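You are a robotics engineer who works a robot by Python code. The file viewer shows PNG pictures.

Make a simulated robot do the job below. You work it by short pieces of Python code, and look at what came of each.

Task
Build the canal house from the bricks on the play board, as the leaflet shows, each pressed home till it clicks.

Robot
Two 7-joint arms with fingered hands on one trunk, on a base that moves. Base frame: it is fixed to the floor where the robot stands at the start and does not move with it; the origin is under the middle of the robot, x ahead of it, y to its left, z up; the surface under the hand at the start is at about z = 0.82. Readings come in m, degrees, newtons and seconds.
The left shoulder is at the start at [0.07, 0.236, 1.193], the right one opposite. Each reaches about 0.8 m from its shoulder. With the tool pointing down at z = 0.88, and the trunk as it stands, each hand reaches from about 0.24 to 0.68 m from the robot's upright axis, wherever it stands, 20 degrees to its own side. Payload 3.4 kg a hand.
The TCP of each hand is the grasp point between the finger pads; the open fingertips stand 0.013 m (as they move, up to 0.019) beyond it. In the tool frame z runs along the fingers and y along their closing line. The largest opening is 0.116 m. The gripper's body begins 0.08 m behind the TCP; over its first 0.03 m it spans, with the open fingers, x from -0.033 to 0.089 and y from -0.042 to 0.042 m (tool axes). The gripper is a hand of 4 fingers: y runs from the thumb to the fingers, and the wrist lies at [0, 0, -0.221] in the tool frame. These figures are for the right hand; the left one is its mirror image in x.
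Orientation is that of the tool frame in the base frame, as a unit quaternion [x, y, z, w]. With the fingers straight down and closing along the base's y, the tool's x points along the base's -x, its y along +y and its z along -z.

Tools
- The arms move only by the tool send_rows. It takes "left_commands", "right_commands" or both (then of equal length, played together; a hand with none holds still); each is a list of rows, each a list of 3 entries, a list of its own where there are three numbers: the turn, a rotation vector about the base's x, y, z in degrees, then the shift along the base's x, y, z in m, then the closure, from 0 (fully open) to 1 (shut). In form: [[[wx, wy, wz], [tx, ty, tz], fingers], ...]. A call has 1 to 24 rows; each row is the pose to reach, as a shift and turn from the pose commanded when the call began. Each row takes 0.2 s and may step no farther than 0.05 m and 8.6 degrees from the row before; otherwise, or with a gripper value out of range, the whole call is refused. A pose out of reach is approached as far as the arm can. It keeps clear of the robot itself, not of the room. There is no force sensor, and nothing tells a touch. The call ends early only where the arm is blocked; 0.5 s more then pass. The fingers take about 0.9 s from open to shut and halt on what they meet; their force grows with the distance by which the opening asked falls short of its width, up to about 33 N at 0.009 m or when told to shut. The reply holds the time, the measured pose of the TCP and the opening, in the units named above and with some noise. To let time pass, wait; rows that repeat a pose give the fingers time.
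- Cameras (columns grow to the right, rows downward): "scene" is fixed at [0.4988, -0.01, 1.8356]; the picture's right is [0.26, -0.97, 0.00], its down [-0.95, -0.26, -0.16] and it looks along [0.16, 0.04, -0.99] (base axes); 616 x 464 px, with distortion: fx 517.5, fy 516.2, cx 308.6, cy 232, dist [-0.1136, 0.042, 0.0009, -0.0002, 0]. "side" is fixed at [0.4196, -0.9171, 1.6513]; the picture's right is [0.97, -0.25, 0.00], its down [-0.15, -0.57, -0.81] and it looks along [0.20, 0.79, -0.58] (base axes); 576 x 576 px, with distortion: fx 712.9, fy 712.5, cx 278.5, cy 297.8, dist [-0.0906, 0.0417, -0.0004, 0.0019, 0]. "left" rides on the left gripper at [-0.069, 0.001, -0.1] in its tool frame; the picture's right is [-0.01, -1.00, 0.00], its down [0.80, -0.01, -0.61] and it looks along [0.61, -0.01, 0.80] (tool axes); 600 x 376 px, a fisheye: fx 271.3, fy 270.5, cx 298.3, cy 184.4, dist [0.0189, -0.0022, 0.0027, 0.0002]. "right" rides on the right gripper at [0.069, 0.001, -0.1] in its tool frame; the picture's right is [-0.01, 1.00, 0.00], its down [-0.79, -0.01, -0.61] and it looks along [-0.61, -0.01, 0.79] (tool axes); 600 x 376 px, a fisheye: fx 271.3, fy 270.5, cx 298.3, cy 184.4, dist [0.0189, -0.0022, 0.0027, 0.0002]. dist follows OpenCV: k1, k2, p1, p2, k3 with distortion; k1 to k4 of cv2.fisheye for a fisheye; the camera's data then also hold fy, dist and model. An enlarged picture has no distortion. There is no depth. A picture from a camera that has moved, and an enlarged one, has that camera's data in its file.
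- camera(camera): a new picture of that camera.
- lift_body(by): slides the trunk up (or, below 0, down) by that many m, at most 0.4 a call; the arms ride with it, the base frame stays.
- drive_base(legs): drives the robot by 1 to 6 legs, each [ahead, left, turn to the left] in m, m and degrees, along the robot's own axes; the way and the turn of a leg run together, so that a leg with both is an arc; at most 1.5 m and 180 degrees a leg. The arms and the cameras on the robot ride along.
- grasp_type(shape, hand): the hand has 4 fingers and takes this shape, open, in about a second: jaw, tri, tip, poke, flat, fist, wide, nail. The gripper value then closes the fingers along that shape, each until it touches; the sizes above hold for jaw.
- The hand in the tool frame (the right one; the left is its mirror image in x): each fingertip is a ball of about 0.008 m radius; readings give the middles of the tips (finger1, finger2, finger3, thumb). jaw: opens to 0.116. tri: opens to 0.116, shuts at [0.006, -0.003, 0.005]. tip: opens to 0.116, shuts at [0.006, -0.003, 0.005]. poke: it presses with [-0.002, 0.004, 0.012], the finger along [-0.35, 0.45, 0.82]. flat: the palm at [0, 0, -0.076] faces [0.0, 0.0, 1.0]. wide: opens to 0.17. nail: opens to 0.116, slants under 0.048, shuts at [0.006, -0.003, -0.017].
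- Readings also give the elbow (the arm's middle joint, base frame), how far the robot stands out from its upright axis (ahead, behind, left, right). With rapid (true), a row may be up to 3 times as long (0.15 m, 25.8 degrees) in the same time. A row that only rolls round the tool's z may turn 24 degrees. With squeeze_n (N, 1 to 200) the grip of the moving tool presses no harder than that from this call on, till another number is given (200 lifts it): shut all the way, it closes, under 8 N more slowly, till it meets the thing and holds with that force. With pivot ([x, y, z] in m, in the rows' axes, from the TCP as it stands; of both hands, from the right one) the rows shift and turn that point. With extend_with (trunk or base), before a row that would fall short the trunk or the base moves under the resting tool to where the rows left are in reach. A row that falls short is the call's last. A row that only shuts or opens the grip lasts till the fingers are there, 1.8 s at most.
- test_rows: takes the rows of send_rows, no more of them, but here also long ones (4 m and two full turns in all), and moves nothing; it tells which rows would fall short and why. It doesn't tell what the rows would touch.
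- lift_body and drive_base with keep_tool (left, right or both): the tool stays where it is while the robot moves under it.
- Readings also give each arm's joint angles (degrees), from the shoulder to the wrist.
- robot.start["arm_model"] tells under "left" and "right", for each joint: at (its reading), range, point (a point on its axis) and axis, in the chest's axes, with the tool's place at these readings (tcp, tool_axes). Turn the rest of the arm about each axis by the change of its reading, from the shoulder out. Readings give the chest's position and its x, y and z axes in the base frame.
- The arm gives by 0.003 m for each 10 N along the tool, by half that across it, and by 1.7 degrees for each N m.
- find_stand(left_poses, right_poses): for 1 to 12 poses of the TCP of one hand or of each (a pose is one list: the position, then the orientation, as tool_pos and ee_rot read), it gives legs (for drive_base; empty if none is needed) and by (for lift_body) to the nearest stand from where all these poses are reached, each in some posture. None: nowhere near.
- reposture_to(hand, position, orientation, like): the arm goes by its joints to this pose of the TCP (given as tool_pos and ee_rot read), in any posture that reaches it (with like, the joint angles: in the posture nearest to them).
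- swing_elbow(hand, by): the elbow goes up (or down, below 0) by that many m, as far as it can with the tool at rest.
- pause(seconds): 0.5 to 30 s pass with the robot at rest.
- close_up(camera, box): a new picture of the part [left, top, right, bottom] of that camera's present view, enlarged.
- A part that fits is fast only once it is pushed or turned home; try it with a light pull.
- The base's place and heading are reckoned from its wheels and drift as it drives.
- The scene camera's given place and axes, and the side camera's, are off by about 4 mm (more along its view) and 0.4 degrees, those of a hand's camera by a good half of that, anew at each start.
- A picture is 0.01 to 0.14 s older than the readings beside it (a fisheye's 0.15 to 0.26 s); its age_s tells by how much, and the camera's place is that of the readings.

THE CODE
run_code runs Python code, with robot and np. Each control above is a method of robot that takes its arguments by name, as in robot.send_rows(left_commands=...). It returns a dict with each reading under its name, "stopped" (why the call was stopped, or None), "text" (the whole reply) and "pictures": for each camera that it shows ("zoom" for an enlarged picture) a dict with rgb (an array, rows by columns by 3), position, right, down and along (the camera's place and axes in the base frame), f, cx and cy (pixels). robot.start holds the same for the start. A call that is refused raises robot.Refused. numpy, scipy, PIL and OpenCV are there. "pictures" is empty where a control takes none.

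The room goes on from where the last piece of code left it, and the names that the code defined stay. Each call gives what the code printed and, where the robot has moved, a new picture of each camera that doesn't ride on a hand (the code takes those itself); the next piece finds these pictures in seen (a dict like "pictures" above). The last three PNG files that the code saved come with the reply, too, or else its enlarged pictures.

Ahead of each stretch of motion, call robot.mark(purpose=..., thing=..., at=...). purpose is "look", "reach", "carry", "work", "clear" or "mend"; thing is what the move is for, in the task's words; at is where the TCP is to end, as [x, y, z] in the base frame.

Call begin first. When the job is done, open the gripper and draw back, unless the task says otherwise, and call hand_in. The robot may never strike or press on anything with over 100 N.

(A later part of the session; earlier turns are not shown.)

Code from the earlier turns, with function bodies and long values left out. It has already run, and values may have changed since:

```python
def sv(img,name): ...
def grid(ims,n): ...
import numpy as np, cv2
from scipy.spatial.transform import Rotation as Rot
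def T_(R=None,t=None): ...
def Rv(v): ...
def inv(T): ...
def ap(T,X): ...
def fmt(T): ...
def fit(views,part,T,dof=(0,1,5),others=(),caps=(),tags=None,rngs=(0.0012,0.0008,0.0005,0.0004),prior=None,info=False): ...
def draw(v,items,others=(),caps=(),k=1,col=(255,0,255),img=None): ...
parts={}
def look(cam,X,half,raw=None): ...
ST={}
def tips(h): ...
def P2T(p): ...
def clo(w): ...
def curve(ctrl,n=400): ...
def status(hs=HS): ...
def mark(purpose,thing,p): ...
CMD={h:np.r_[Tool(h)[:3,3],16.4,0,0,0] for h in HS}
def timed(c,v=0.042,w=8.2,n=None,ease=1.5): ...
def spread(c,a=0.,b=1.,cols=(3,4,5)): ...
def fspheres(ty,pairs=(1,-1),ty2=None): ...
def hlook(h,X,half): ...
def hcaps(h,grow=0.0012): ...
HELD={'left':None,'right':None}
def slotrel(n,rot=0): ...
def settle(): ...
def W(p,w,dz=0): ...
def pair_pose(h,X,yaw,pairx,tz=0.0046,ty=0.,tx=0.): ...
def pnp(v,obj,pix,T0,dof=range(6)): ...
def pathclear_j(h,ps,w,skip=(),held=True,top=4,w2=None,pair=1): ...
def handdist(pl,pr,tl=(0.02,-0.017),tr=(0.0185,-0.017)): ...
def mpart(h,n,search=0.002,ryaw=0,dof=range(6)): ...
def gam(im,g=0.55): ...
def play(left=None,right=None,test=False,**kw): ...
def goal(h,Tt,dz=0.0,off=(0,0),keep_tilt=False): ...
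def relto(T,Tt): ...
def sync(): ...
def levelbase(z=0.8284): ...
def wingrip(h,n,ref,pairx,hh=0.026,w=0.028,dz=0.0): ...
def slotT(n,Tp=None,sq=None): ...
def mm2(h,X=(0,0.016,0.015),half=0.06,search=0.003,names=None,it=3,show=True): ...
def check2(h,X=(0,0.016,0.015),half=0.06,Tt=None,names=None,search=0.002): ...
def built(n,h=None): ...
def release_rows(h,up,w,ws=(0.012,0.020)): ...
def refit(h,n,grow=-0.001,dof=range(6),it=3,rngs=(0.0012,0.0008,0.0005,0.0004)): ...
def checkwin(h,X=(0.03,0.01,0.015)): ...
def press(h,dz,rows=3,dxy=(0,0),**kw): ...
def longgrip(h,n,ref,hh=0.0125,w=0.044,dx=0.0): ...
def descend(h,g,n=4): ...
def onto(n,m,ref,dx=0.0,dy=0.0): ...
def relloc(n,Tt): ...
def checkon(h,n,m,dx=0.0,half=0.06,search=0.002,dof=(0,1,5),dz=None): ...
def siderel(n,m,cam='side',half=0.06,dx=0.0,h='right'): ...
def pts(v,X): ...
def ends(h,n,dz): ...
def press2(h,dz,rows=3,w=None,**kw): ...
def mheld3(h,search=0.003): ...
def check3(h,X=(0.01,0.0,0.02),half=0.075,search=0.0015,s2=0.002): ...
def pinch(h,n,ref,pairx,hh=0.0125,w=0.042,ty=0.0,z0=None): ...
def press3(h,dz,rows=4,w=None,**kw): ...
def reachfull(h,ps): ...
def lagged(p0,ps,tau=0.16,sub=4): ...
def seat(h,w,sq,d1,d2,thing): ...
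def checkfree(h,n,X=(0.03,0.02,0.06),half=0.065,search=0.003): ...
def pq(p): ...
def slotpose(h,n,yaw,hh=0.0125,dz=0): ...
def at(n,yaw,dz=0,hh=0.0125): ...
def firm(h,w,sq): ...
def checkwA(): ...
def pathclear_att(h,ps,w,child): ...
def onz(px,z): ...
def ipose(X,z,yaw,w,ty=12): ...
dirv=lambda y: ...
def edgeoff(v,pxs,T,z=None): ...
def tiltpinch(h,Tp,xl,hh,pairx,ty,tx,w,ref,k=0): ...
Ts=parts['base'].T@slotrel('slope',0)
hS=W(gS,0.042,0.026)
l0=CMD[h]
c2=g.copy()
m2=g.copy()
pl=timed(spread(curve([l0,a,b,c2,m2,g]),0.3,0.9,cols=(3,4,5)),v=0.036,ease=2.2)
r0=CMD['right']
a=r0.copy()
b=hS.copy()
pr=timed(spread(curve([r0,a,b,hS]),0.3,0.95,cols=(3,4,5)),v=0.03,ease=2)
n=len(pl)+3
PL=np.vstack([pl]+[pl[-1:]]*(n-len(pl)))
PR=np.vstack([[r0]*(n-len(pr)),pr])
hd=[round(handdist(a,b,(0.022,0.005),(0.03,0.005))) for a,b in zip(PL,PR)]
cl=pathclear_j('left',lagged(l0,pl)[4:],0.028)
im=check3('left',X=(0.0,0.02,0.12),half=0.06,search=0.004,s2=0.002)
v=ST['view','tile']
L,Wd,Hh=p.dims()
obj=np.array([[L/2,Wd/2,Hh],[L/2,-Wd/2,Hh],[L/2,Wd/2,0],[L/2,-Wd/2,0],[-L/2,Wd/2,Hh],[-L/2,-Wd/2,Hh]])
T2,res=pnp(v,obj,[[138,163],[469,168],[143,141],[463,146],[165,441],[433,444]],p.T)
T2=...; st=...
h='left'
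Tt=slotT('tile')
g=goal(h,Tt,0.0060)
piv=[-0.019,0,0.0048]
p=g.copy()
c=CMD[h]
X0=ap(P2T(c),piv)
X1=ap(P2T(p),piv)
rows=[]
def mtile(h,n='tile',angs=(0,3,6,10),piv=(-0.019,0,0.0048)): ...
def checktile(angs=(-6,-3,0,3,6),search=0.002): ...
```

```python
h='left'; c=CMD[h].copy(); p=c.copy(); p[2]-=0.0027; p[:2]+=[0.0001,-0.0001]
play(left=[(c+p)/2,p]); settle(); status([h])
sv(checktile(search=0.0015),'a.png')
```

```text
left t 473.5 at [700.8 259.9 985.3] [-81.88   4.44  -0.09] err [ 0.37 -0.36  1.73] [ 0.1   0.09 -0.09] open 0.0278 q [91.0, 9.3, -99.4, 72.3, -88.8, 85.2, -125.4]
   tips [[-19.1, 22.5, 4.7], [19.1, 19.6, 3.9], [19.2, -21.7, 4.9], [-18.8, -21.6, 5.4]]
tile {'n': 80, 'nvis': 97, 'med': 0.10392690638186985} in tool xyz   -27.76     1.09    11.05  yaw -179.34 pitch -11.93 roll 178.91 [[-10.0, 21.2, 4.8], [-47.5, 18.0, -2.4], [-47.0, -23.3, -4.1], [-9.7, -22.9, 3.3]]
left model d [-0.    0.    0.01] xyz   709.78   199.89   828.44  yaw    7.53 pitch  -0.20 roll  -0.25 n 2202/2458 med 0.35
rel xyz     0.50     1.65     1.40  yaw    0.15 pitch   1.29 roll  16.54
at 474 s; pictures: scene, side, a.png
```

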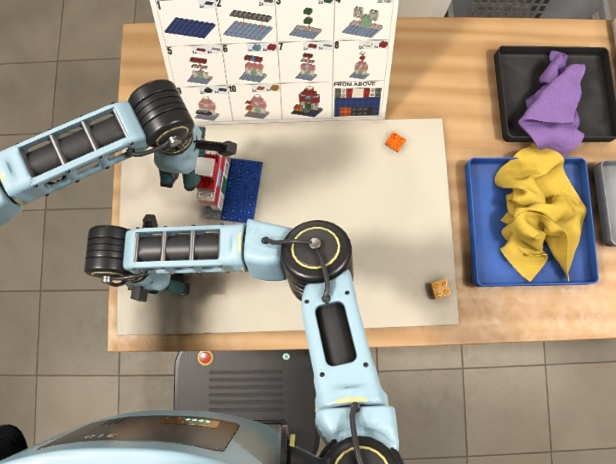

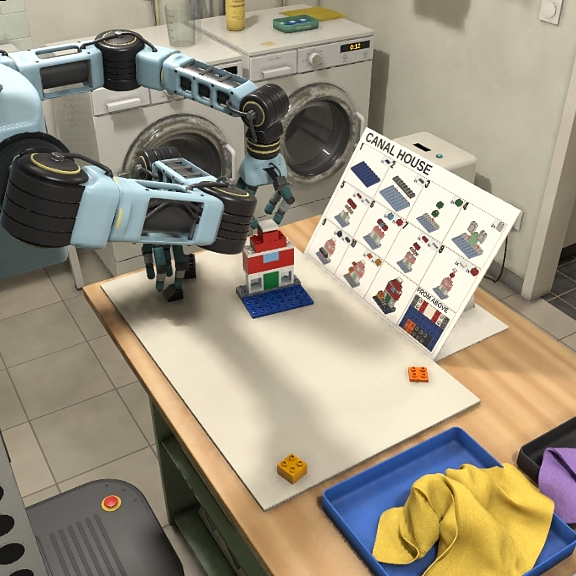

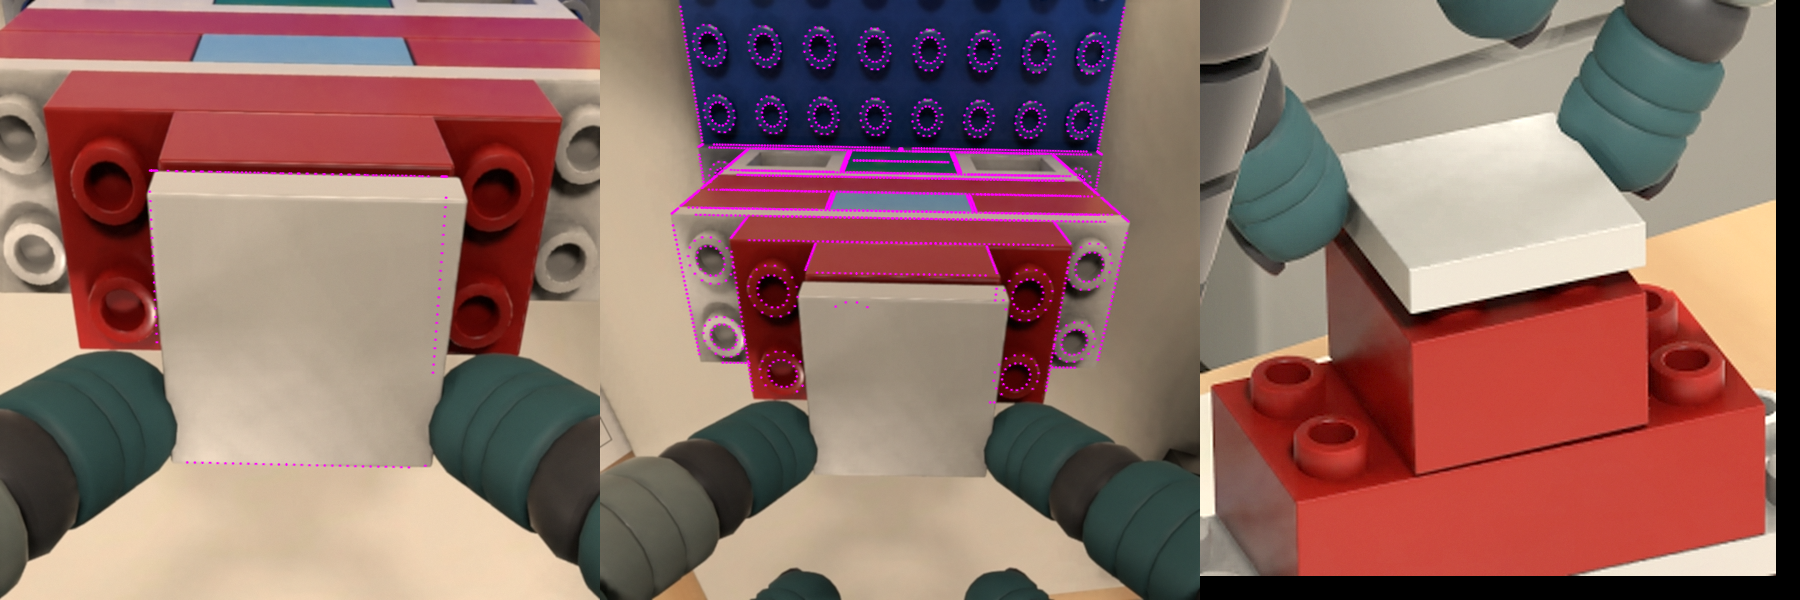

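```python
def cornerfit(h,pix,T0=None,n='tile'):
    v=ST['view',n]; p=parts[n]; T2,res=pnp(v,obj,pix,p.T if T0 is None else T0)
    for i in range(2): T2,st,ms=fit([v],p,T2,dof=range(6),others=[],caps=hcaps(h),info=True,rngs=(0.0005,0.0004))
    p.T=T2
    if HELD[h]: HELD[h]=(n,inv(P2T(CMD[h]))@T2)
    print(res,st,'\nrel',fmt(relto(T2,slotT(n))),(ap(inv(T2)@P2T(CMD[h]),tips(h))*1000).round(1).tolist()); return draw(v,[(p,T2)],[],hcaps(h))
sv(cornerfit('left',[[150,193],[466,198],[154,172],[460,178],[173,461],[432,466]]),'a.png')
```

```text
[-1.4  0.   0.6  0.9  1.9 -0.6 -1.1 -0.9  0.2  0.9 -0.3 -0.3] {'n': 95, 'nvis': 97, 'med': 0.3232585304437378} 
rel xyz    -0.36    -0.33     5.12  yaw   -0.17 pitch   0.58 roll  -2.68 [[-10.2, 22.2, 3.9], [-47.9, 18.8, 9.5], [-47.7, -22.5, 8.3], [-10.1, -21.9, 3.0]]
at 474 s; pictures: a.png
```

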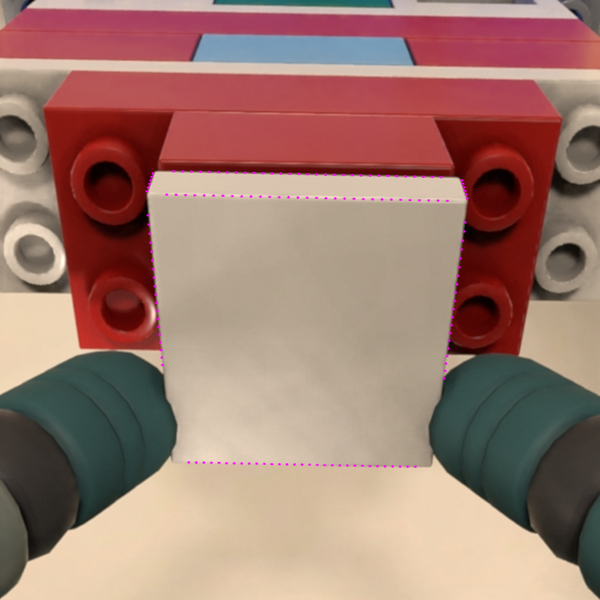

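```python
h='left'; c=CMD[h].copy(); HELD[h]=None
def PP(h,x,y,z,pairx,w,yaw=None,ty=None,tx=0.0):
    return W(pair_pose(h,ap(parts['base'].T,[x*1e-3,y*1e-3,z*1e-3]),CMD[h][3] if yaw is None else yaw,pairx,tz=0.0048,ty=CMD[h][4] if ty is None else ty,tx=tx),w)
levelbase(parts['base'].T[2,3]-0.0+0.0008)
a=PP(h,0,32,147.2+4.3+10+5,-0.019,0.004)
rel=[W(c,0.034,0.0004),W(c,0.040,0.001)]; u1=W(c,0.040,0.012); u2=a.copy(); u2[6]=clo(0.026); u2[2]+=0.002
rows=np.array(rel+[u1,u2,W(a,0.012,0.001),a]); print(rows.round(4))
mark('clear','white tile',a)
play(left=rows); settle(); status([h])
T=slotT('tile'); T[2,3]+=0.0045; parts['tile'].T=T
mm2('left',X=(0.0,0.025,0.125),half=0.05,search=0.002); T=slotT('tile'); T[2,3]+=0.0045; parts['tile'].T=T
mpart('left','tile',search=0.0015,dof=(0,1,2,5)); print('rel',fmt(relto(parts['tile'].T,slotT('tile'))))
v=look('side',ap(parts['base'].T,[0,0.032,0.143]),0.035)
sv(grid([ST['img','tile'],ST['img','model'],gam(v.rgb,0.8)],3),'a.png')
```

```text
[[  0.7005   0.2603   0.984  -81.9811   4.3576   0.       0.7069]
 [  0.7005   0.2603   0.9846 -81.9811   4.3576   0.       0.6552]
 [  0.7005   0.2603   0.9956 -81.9811   4.3576   0.       0.6552]
 [  0.703    0.25     1.004  -81.9811   4.3576   0.       0.7759]
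 [  0.703    0.25     1.003  -81.9811   4.3576   0.       0.8966]
 [  0.703    0.25     1.002  -81.9811   4.3576   0.       0.9655]]
left t 477.3 at [ 702.   250.3 1002.8] [-81.88   4.45  -0.23] err [-1.    0.3   0.78] [ 0.1   0.09 -0.23] open 0.0033 q [92.5, 7.6, -98.2, 71.2, -87.7, 87.1, -125.0]
   tips [[-19.3, 9.4, 5.1], [19.4, 10.2, 5.3], [19.1, -9.4, 5.5], [-18.0, -9.9, 5.6]]
left model d [ 0. -0.  0.] xyz   710.35   199.51   828.99  yaw    7.49 pitch  -0.20 roll  -0.29 n 2284/2477 med 0.33
left tile d [-0.03 -0.05  0.19] xyz   705.26   231.56   975.44  yaw  -82.72 pitch  -0.29 roll   0.20 n 66/73 med 0.28
   in tool xyz   -20.55    -0.34    25.04  yaw -179.26 pitch   4.65 roll -179.75
   tips in part [[0.2, 9.8, 19.9], [-38.4, 10.1, 22.9], [-37.8, -9.5, 22.7], [-0.8, -9.5, 19.6]]
rel xyz    -0.37    -0.31     5.82  yaw   -0.21 pitch   0.00 roll   0.00
at 477 s; pictures: scene, side, a.png
```

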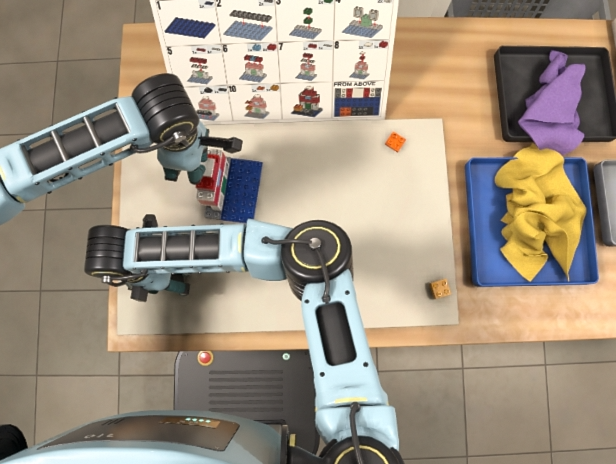

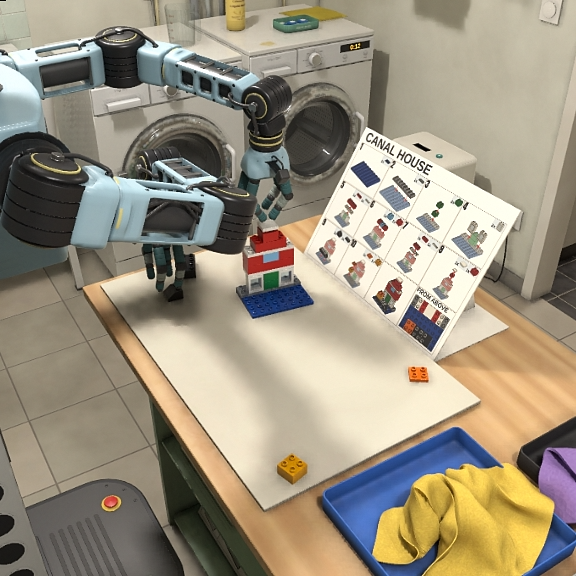

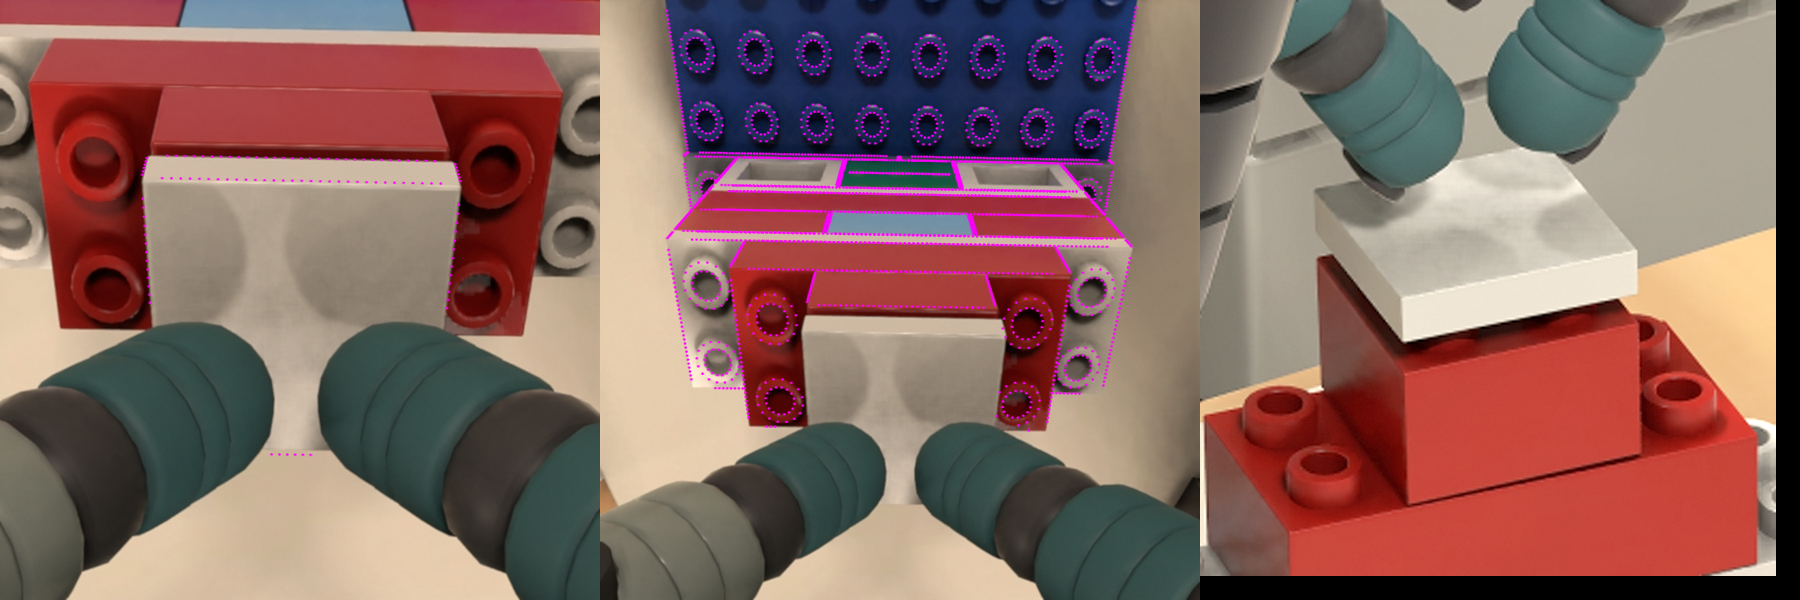

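```python
import inspect
print({h:np.round(CMD[h],4) for h in CMD})
v=look('side',ap(parts['base'].T,[0,0.032,0.135]),0.04)
v2=look('scene',ap(parts['base'].T,[0,0.0,0.05]),0.16)
v3=hlook('left',ap(parts['base'].T,[0,0.032,0.14]),0.05)
sv(grid([gam(v.rgb,0.8),gam(v2.rgb,0.8),gam(v3.rgb,0.8)],3),'a.png')
```

```text
{'left': array([  0.703 ,   0.25  ,   1.002 , -81.9811,   4.3576,   0.    ,
         0.9655]), 'right': array([  0.5028,   0.2581,   0.8744, 191.0264,  -6.    ,   8.5   ,
         0.6379])}
at 477 s; pictures: a.png
```

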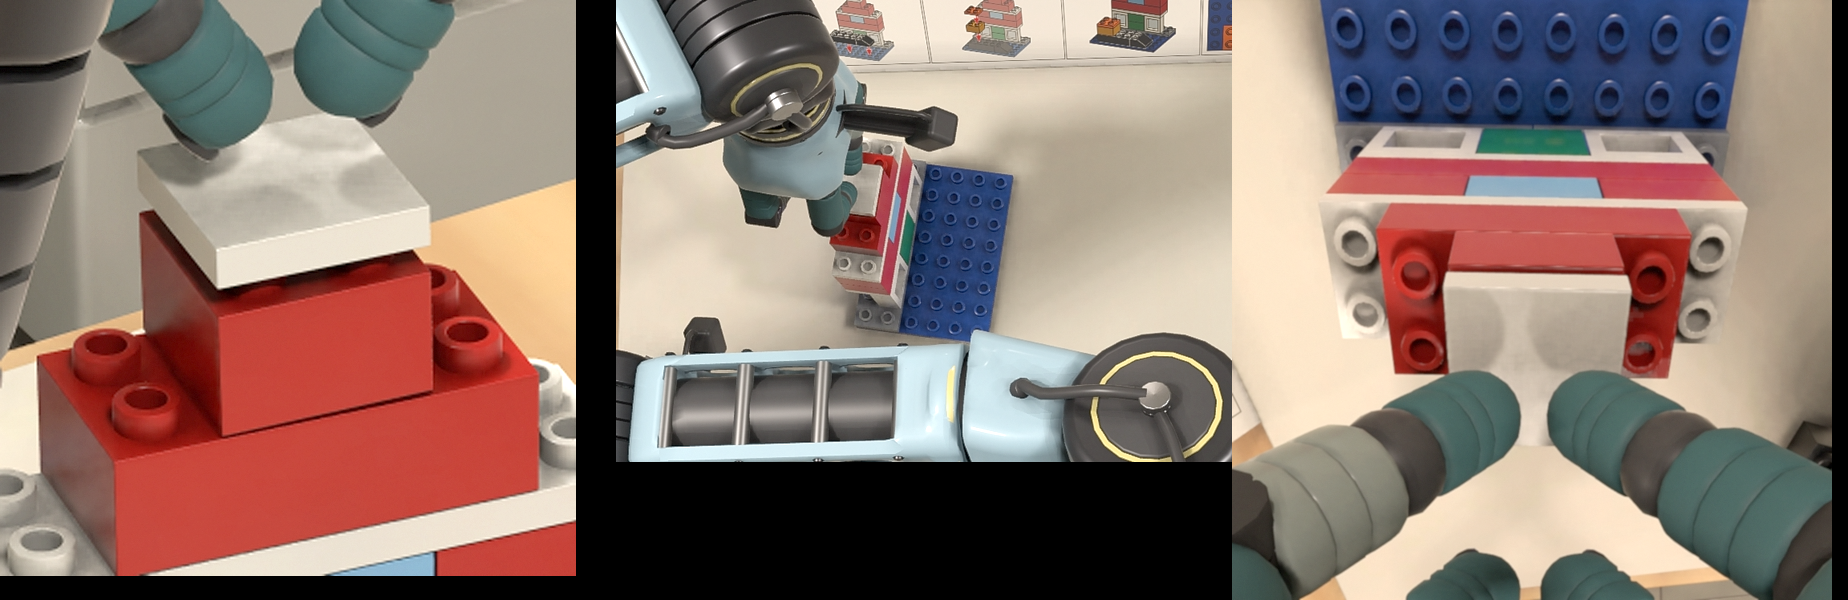

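```python
h='left'
status(['left'])
Bi=inv(parts['base'].T)
r0=robot.test_rows(left_commands=[[[0,0,0],[0,0,0],CMD[h][6]]])
p1=PP(h,0,32,159.5,-0.019,0.004)
print(np.round(CMD[h],4),np.round(p1,4))
print(fmt(relto(parts['tile'].T,slotT('tile'))))
mark('work','white tile',p1)
ps=timed(np.array([CMD[h],p1]),n=3)
play(left=ps,squeeze_n=2)
settle(); status(['left'])
v=look('side',ap(parts['base'].T,[0,0.032,0.135]),0.04)
v3=hlook('left',ap(parts['base'].T,[0,0.032,0.14]),0.05)
sv(grid([gam(v.rgb,0.8),gam(v3.rgb,0.8)],2),'a.png')
```

```text
left t 477.3 at [ 702.   250.3 1002.8] [-81.88   4.45  -0.23] err [-1.    0.3   0.78] [ 0.1   0.09 -0.23] open 0.0033 q [92.5, 7.6, -98.2, 71.2, -87.7, 87.1, -125.0]
   tips [[-19.3, 9.4, 5.1], [19.4, 10.2, 5.3], [19.1, -9.4, 5.5], [-18.0, -9.9, 5.6]]
[  0.703    0.25     1.002  -81.9811   4.3576   0.       0.9655] [  0.7029   0.2504   0.9946 -81.9811   4.3576   0.       0.9655]
xyz    -0.37    -0.31     5.82  yaw   -0.21 pitch   0.00 roll   0.00
left t 478.6 at [702.6 251.6 994.4] [-81.9    4.25  -0.15] err [-0.32  1.24 -0.17] [ 0.08 -0.11 -0.15] open 0.0033 q [91.8, 7.7, -98.5, 71.1, -88.1, 86.3, -125.1]
   tips [[-19.3, 9.4, 5.1], [19.4, 10.2, 5.3], [19.1, -9.4, 5.5], [-18.0, -9.9, 5.6]]
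at 479 s; pictures: scene, side, a.png
```

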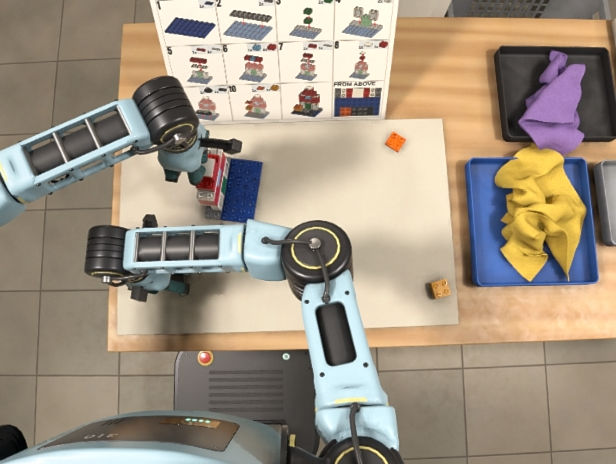

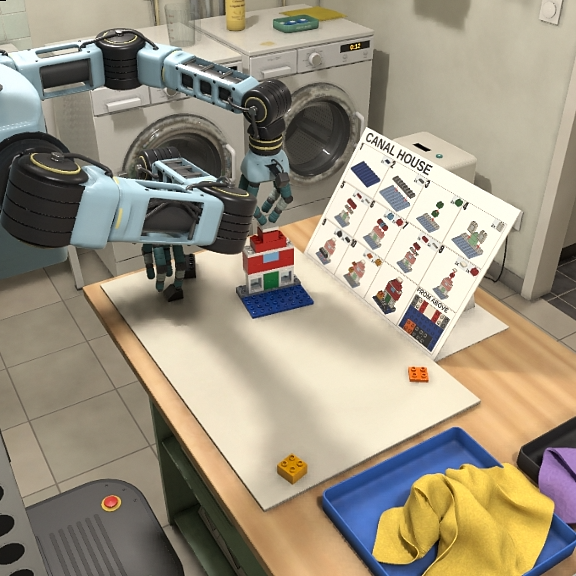

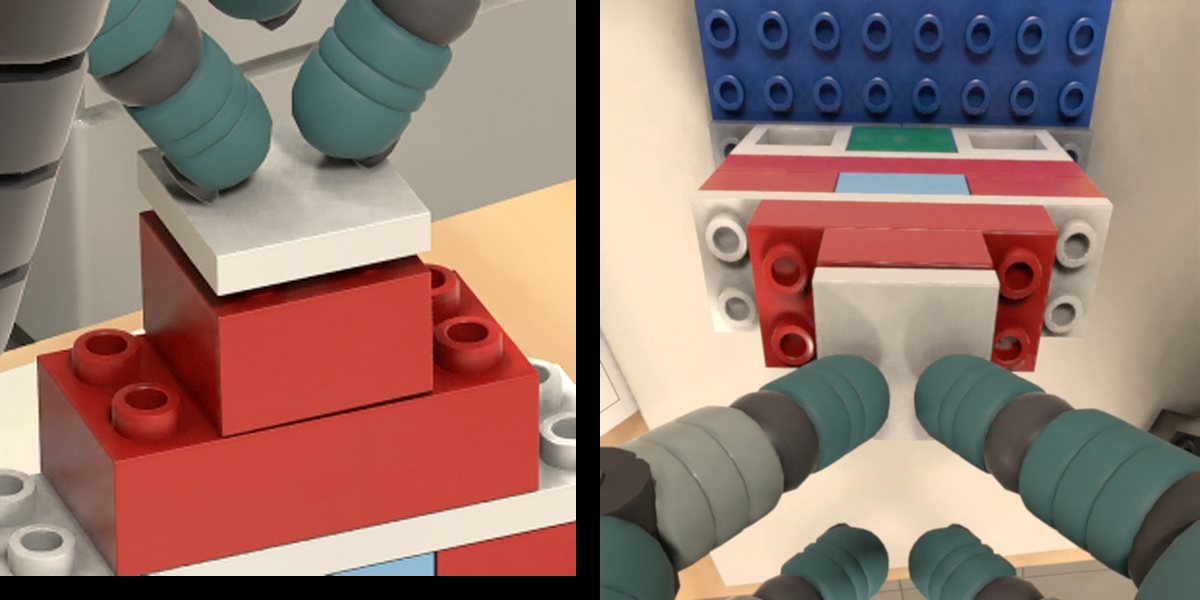

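```python
p2=PP(h,0,31.5,148.5,-0.019,0.004)
mark('work','white tile',p2)
play(left=timed(np.array([CMD[h],p2]),n=5),squeeze_n=2)
settle(); status(['left'])
v=look('side',ap(parts['base'].T,[0,0.032,0.135]),0.04)
v3=hlook('left',ap(parts['base'].T,[0,0.032,0.14]),0.05)
sv(grid([gam(v.rgb,0.8),gam(v3.rgb,0.8)],2),'a.png')
```

```text
left t 480.3 at [703.1 251.5 990. ] [-8.181e+01  3.750e+00  8.000e-02] err [0.05 1.7  6.47] [ 0.17 -0.61  0.08] open 0.004 q [91.1, 7.8, -98.6, 70.7, -88.4, 85.4, -125.3]
   tips [[-19.3, 8.9, 4.7], [19.4, 10.2, 5.3], [19.1, -9.4, 5.5], [-19.0, -9.3, 4.1]]
at 480 s; pictures: scene, side, a.png
```

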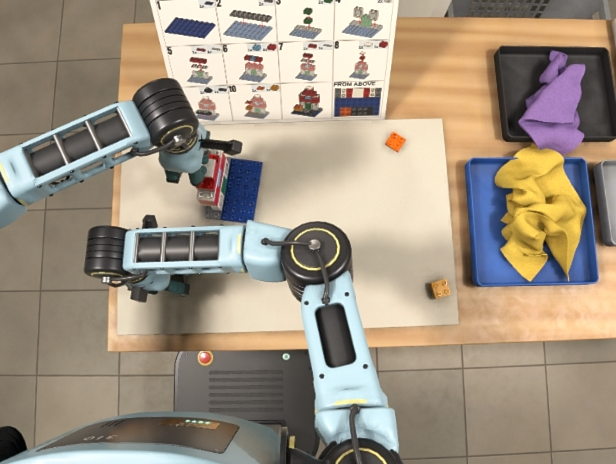

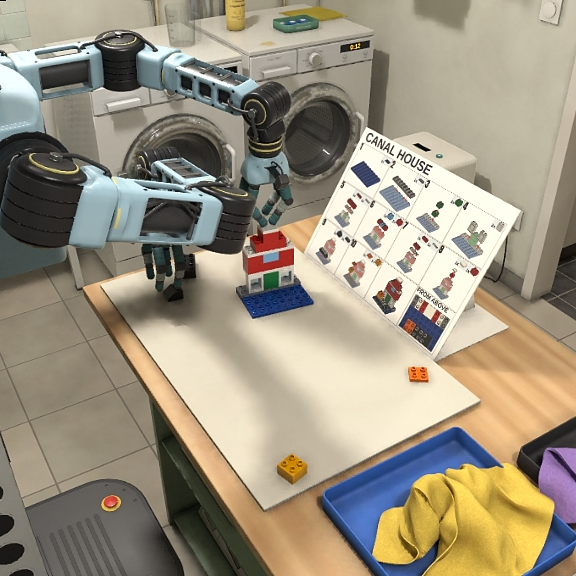

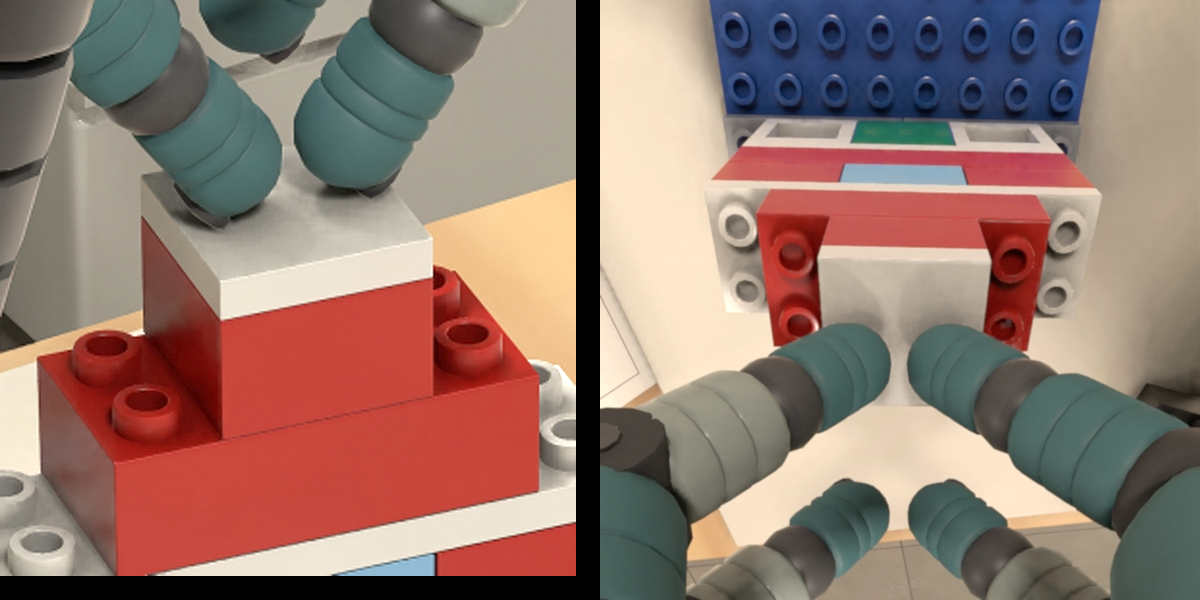

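```python
built('tile')
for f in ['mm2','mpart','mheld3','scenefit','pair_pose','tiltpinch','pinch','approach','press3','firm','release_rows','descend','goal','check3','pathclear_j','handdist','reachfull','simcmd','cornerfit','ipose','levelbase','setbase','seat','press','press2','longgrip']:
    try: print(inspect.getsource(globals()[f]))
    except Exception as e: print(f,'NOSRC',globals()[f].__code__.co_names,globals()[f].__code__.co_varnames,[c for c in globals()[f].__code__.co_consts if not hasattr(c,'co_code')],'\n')
```

```text
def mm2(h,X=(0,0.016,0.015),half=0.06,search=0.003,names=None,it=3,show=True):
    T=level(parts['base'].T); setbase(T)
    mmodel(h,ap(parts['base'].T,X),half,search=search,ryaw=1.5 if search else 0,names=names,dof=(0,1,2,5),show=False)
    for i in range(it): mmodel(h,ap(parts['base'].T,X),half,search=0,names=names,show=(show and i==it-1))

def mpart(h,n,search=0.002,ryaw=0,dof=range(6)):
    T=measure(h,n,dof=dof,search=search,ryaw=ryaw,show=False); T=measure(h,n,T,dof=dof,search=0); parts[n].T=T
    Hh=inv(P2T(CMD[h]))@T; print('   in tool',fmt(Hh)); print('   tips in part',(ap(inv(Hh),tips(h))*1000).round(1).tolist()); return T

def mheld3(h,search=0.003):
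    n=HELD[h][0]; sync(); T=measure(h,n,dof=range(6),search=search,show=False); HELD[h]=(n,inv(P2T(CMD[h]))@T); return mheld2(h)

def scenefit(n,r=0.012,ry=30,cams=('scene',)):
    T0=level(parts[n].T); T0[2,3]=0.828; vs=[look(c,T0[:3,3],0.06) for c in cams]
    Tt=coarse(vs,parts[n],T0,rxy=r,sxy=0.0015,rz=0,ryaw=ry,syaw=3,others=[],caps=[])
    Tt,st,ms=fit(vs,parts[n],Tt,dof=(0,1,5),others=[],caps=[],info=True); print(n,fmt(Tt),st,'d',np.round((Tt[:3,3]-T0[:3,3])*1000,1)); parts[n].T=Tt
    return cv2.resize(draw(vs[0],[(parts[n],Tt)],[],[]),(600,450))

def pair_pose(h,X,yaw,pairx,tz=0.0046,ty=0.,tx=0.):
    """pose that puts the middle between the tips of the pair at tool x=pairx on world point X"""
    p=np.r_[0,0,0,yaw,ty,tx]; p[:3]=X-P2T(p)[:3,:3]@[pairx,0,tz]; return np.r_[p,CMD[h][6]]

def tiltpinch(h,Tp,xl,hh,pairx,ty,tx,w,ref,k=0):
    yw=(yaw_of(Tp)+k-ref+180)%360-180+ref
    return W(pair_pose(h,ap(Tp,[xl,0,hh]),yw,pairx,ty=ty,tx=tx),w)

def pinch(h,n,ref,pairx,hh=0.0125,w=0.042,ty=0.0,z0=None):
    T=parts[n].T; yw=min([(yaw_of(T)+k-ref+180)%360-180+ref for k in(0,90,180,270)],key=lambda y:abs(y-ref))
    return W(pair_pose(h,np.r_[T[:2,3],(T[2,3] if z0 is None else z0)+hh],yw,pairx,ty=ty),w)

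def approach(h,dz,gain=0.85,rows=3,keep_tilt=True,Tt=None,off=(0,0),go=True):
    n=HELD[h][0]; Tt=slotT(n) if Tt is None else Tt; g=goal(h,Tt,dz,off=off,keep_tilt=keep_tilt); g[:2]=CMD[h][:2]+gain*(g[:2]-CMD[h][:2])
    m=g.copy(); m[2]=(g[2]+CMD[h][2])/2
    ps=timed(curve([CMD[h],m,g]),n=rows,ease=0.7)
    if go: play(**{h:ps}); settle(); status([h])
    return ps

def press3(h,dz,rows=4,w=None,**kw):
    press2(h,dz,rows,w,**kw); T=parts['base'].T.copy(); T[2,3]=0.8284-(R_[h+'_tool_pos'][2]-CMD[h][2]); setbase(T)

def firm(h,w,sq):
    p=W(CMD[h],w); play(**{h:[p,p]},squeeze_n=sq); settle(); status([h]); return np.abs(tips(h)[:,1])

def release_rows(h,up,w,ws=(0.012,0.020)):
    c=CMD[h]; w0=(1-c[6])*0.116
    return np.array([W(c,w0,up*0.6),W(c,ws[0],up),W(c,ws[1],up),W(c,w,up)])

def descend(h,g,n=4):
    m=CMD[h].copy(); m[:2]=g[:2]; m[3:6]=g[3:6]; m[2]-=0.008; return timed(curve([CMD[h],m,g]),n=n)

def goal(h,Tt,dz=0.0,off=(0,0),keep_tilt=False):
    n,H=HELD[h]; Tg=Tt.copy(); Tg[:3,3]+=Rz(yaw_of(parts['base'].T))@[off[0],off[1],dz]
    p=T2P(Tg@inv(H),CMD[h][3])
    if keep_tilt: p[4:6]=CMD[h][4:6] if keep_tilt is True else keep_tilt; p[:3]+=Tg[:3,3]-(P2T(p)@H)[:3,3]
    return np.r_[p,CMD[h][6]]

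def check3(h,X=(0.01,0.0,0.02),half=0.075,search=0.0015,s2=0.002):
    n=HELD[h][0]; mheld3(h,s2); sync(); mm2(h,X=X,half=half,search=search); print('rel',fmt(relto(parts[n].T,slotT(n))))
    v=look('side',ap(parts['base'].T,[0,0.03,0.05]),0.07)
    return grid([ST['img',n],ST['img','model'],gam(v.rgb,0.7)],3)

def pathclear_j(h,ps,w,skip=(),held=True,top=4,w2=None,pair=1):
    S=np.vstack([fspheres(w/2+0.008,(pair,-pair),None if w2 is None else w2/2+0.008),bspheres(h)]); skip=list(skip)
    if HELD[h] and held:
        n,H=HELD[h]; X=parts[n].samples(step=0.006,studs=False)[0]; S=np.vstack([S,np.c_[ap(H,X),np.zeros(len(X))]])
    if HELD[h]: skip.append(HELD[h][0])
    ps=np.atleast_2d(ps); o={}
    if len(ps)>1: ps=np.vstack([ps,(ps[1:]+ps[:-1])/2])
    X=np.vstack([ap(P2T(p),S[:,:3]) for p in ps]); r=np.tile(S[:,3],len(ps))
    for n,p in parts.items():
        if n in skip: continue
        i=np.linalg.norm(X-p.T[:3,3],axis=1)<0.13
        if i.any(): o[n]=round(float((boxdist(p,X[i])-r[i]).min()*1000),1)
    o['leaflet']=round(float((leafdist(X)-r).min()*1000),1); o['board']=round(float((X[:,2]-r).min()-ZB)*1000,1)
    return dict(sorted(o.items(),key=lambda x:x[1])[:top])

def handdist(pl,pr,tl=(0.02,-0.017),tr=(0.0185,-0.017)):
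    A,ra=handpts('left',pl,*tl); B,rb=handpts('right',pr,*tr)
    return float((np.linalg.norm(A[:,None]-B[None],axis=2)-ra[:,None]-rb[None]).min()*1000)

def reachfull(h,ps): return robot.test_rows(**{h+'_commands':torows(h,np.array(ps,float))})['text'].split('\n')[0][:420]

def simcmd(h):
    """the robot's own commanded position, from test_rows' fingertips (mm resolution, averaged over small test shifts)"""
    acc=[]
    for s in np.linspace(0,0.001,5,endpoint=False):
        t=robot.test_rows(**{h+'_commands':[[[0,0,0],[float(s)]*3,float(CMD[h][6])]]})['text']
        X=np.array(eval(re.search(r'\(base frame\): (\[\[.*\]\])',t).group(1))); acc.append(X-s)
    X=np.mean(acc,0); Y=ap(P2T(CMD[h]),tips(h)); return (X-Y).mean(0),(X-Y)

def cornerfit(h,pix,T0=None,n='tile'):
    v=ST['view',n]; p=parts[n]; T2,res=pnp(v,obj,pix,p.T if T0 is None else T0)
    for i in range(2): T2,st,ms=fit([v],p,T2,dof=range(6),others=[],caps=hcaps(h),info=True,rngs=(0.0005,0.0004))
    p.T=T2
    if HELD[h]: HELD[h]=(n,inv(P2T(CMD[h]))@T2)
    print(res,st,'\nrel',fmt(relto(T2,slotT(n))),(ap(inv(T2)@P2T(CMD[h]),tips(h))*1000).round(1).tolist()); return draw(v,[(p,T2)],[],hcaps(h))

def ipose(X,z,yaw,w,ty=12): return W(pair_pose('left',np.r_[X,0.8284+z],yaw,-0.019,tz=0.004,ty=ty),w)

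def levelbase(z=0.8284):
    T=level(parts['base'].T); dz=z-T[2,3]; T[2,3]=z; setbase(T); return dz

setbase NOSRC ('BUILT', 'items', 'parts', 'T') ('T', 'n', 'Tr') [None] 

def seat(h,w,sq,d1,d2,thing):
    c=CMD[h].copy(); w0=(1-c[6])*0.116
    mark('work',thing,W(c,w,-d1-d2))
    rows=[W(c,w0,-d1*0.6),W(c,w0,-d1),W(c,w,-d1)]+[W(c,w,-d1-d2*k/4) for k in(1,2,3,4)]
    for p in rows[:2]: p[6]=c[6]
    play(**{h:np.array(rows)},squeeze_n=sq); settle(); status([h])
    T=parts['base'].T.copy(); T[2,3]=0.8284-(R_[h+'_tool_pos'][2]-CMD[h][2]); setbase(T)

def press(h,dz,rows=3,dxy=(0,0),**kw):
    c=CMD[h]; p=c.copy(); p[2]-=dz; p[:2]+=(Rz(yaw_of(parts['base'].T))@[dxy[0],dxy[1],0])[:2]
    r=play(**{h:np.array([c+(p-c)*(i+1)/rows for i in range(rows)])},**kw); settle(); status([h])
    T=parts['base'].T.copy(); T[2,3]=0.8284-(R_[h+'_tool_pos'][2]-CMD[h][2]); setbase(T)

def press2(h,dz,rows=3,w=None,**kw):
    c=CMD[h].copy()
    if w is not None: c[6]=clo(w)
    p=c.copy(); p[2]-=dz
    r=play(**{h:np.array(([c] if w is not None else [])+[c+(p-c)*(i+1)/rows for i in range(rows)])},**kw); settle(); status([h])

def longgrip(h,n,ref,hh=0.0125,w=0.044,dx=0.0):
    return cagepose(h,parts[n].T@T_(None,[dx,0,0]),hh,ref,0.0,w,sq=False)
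at 480 s; pictures: none, as the robot has not moved
```

```python
status()
print('base',fmt(parts['base'].T))
mpart('right','slope')
print('slope',fmt(parts['slope'].T)); print('black',fmt(parts['black'].T))
for n in ['black','slope','yellow','orange']:
    if n in parts: print(n,fmt(slotrel(n,0)),parts[n].nx,parts[n].ny,parts[n].h)
print(list(parts))
gS=tiltpinch('right',parts['slope'].T,-0.0045,0.0135,0.019,-6,8.5,0.042,190)
print(np.round(gS,4))
print((ap(inv(parts['slope'].T)@P2T(gS),tips('right'))*1000).round(1))
v=hlook('right',ap(parts['slope'].T,[0,0,0.01]),0.08)
r=robot.close_up(camera='scene',box=[180,80,400,130])
r2=robot.close_up(camera='side',box=[310,225,450,345])
sv(grid([ST['img','slope'],gam(v.rgb,0.7),r2['pictures']['zoom']['rgb']],3),'a.png')
sv(cv2.resize(r['pictures']['zoom']['rgb'],None,fx=2,fy=2),'b.png')
```

```text
left t 480.3 at [703.1 251.5 990. ] [-8.181e+01  3.750e+00  8.000e-02] err [0.05 1.7  6.47] [ 0.17 -0.61  0.08] open 0.004 q [91.1, 7.8, -98.6, 70.7, -88.4, 85.4, -125.3]
   tips [[-19.3, 8.9, 4.7], [19.4, 10.2, 5.3], [19.1, -9.4, 5.5], [-19.0, -9.3, 4.1]]
right t 480.3 at [501.6 258.8 875.3] [190.65  -5.9    8.61] err [-1.2   0.68  0.91] [-0.38  0.1   0.11] open 0.0406 q [66.6, -1.4, -95.8, 86.1, -106.6, 91.7, 5.0]
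   tips [[18.4, 29.1, 5.1], [-18.7, 28.7, 5.2], [-18.7, -28.7, 4.7], [18.4, -29.6, 5.1]]
base xyz   710.35   199.51   828.99  yaw    7.49 pitch  -0.20 roll  -0.29
right slope d [-0.25 -0.06 -0.52] xyz   516.43   257.99   827.48  yaw -168.91 pitch  -0.35 roll  -0.33 n 262/262 med 0.58
   in tool xyz    18.22    -3.97    45.19  yaw -179.22 pitch  -5.60 roll 171.13
   tips in part [[-4.5, 26.5, 44.5], [32.4, 26.1, 47.9], [33.1, -30.7, 39.7], [-3.7, -31.5, 35.5]]
slope xyz   516.43   257.99   827.48  yaw -168.91 pitch  -0.35 roll  -0.33
black xyz   559.31   345.78   828.70  yaw  -97.33 pitch   0.00 roll   0.00
black xyz   -16.00   -32.00     6.40  yaw    0.00 pitch   0.00 roll   0.00 4 2 3
slope xyz    32.00   -32.00     6.40  yaw    0.00 pitch   0.00 roll   0.00 2 2 3
yellow xyz   -32.00   -32.00    25.60  yaw    0.00 pitch   0.00 roll   0.00 2 2 3
orange xyz   -32.00   -32.00    44.80  yaw    0.00 pitch   0.00 roll   0.00 2 2 1
['base', 'greenA', 'whiteA', 'lblue', 'black', 'winA', 'greyA', 'slope', 'tile', 'redA', 'red4', 'winB', 'whiteB', 'redB', 'orange', 'red6', 'greenB', 'greyB', 'yellow', 'redC']
[  0.5027   0.2559   0.8475 191.0879  -6.       8.5      0.6379]
[[ -4.3  28.8  17.5]
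 [ 32.7  28.4  21. ]
 [ 33.4 -28.4  12.7]
 [ -3.4 -29.2   8.5]]
at 480 s; pictures: a.png, b.png
```

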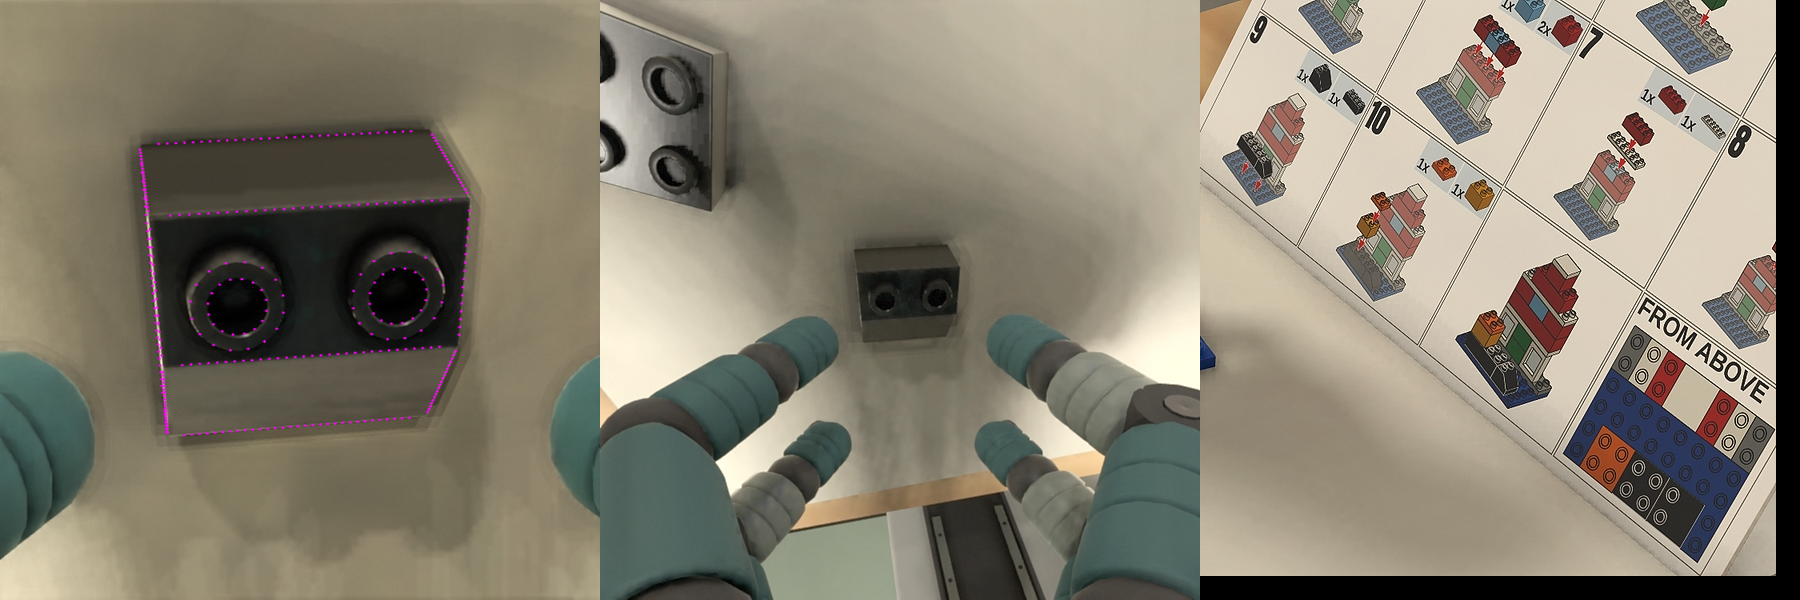

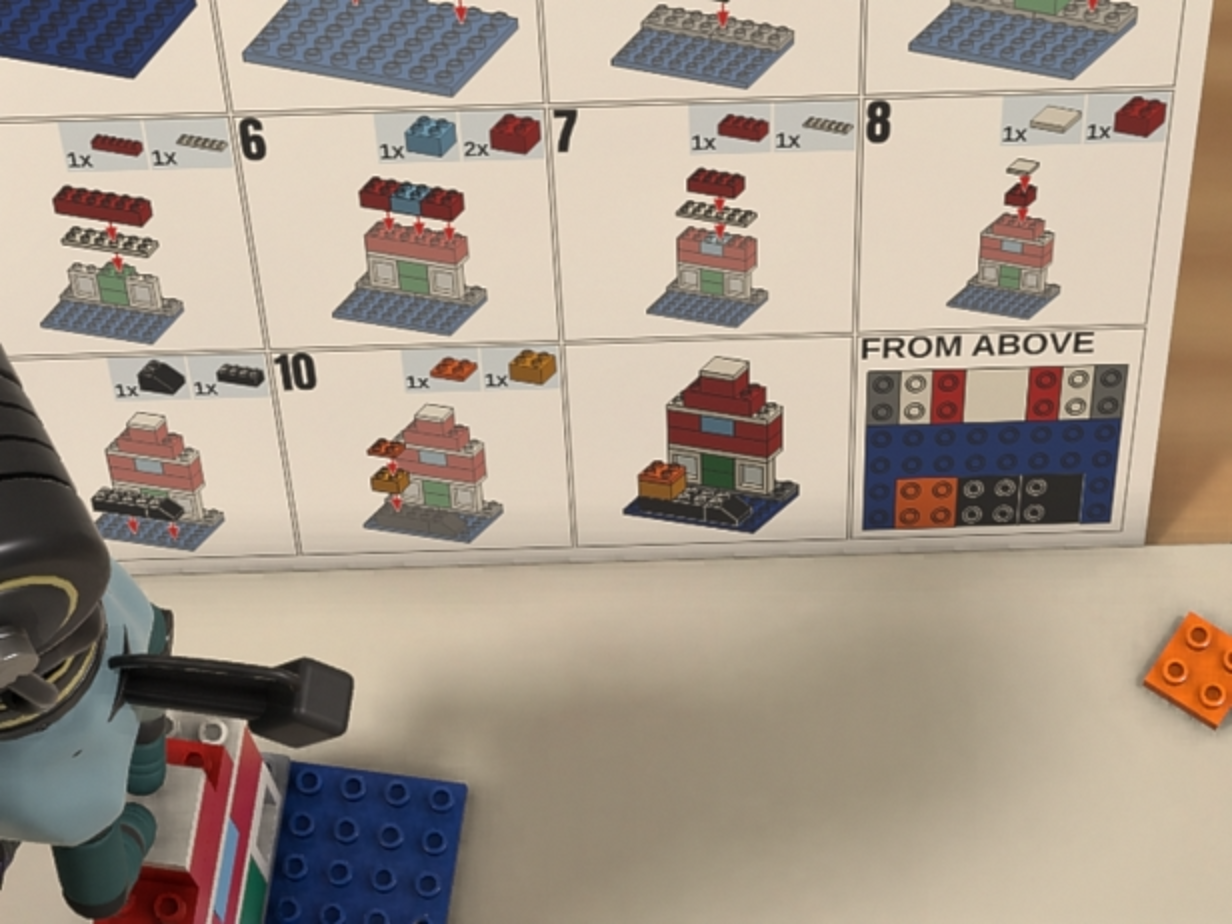

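```python
levelbase()
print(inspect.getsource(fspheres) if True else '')
Ts=parts['base'].T@slotrel('slope',0)
for tx in(6,8.5,10,11.5,13):
  for w in (0.030,0.036,0.040):
    p=tiltpinch('right',Ts,-0.0045,0.0135,0.019,-6,tx,w,8)
    print(tx,w,pathclear_j('right',p,w,skip=['slope','black']))
```

```text
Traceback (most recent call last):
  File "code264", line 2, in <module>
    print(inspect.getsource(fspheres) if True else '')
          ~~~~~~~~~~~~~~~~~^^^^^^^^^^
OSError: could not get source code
at 480 s; pictures: none, as the robot has not moved
```

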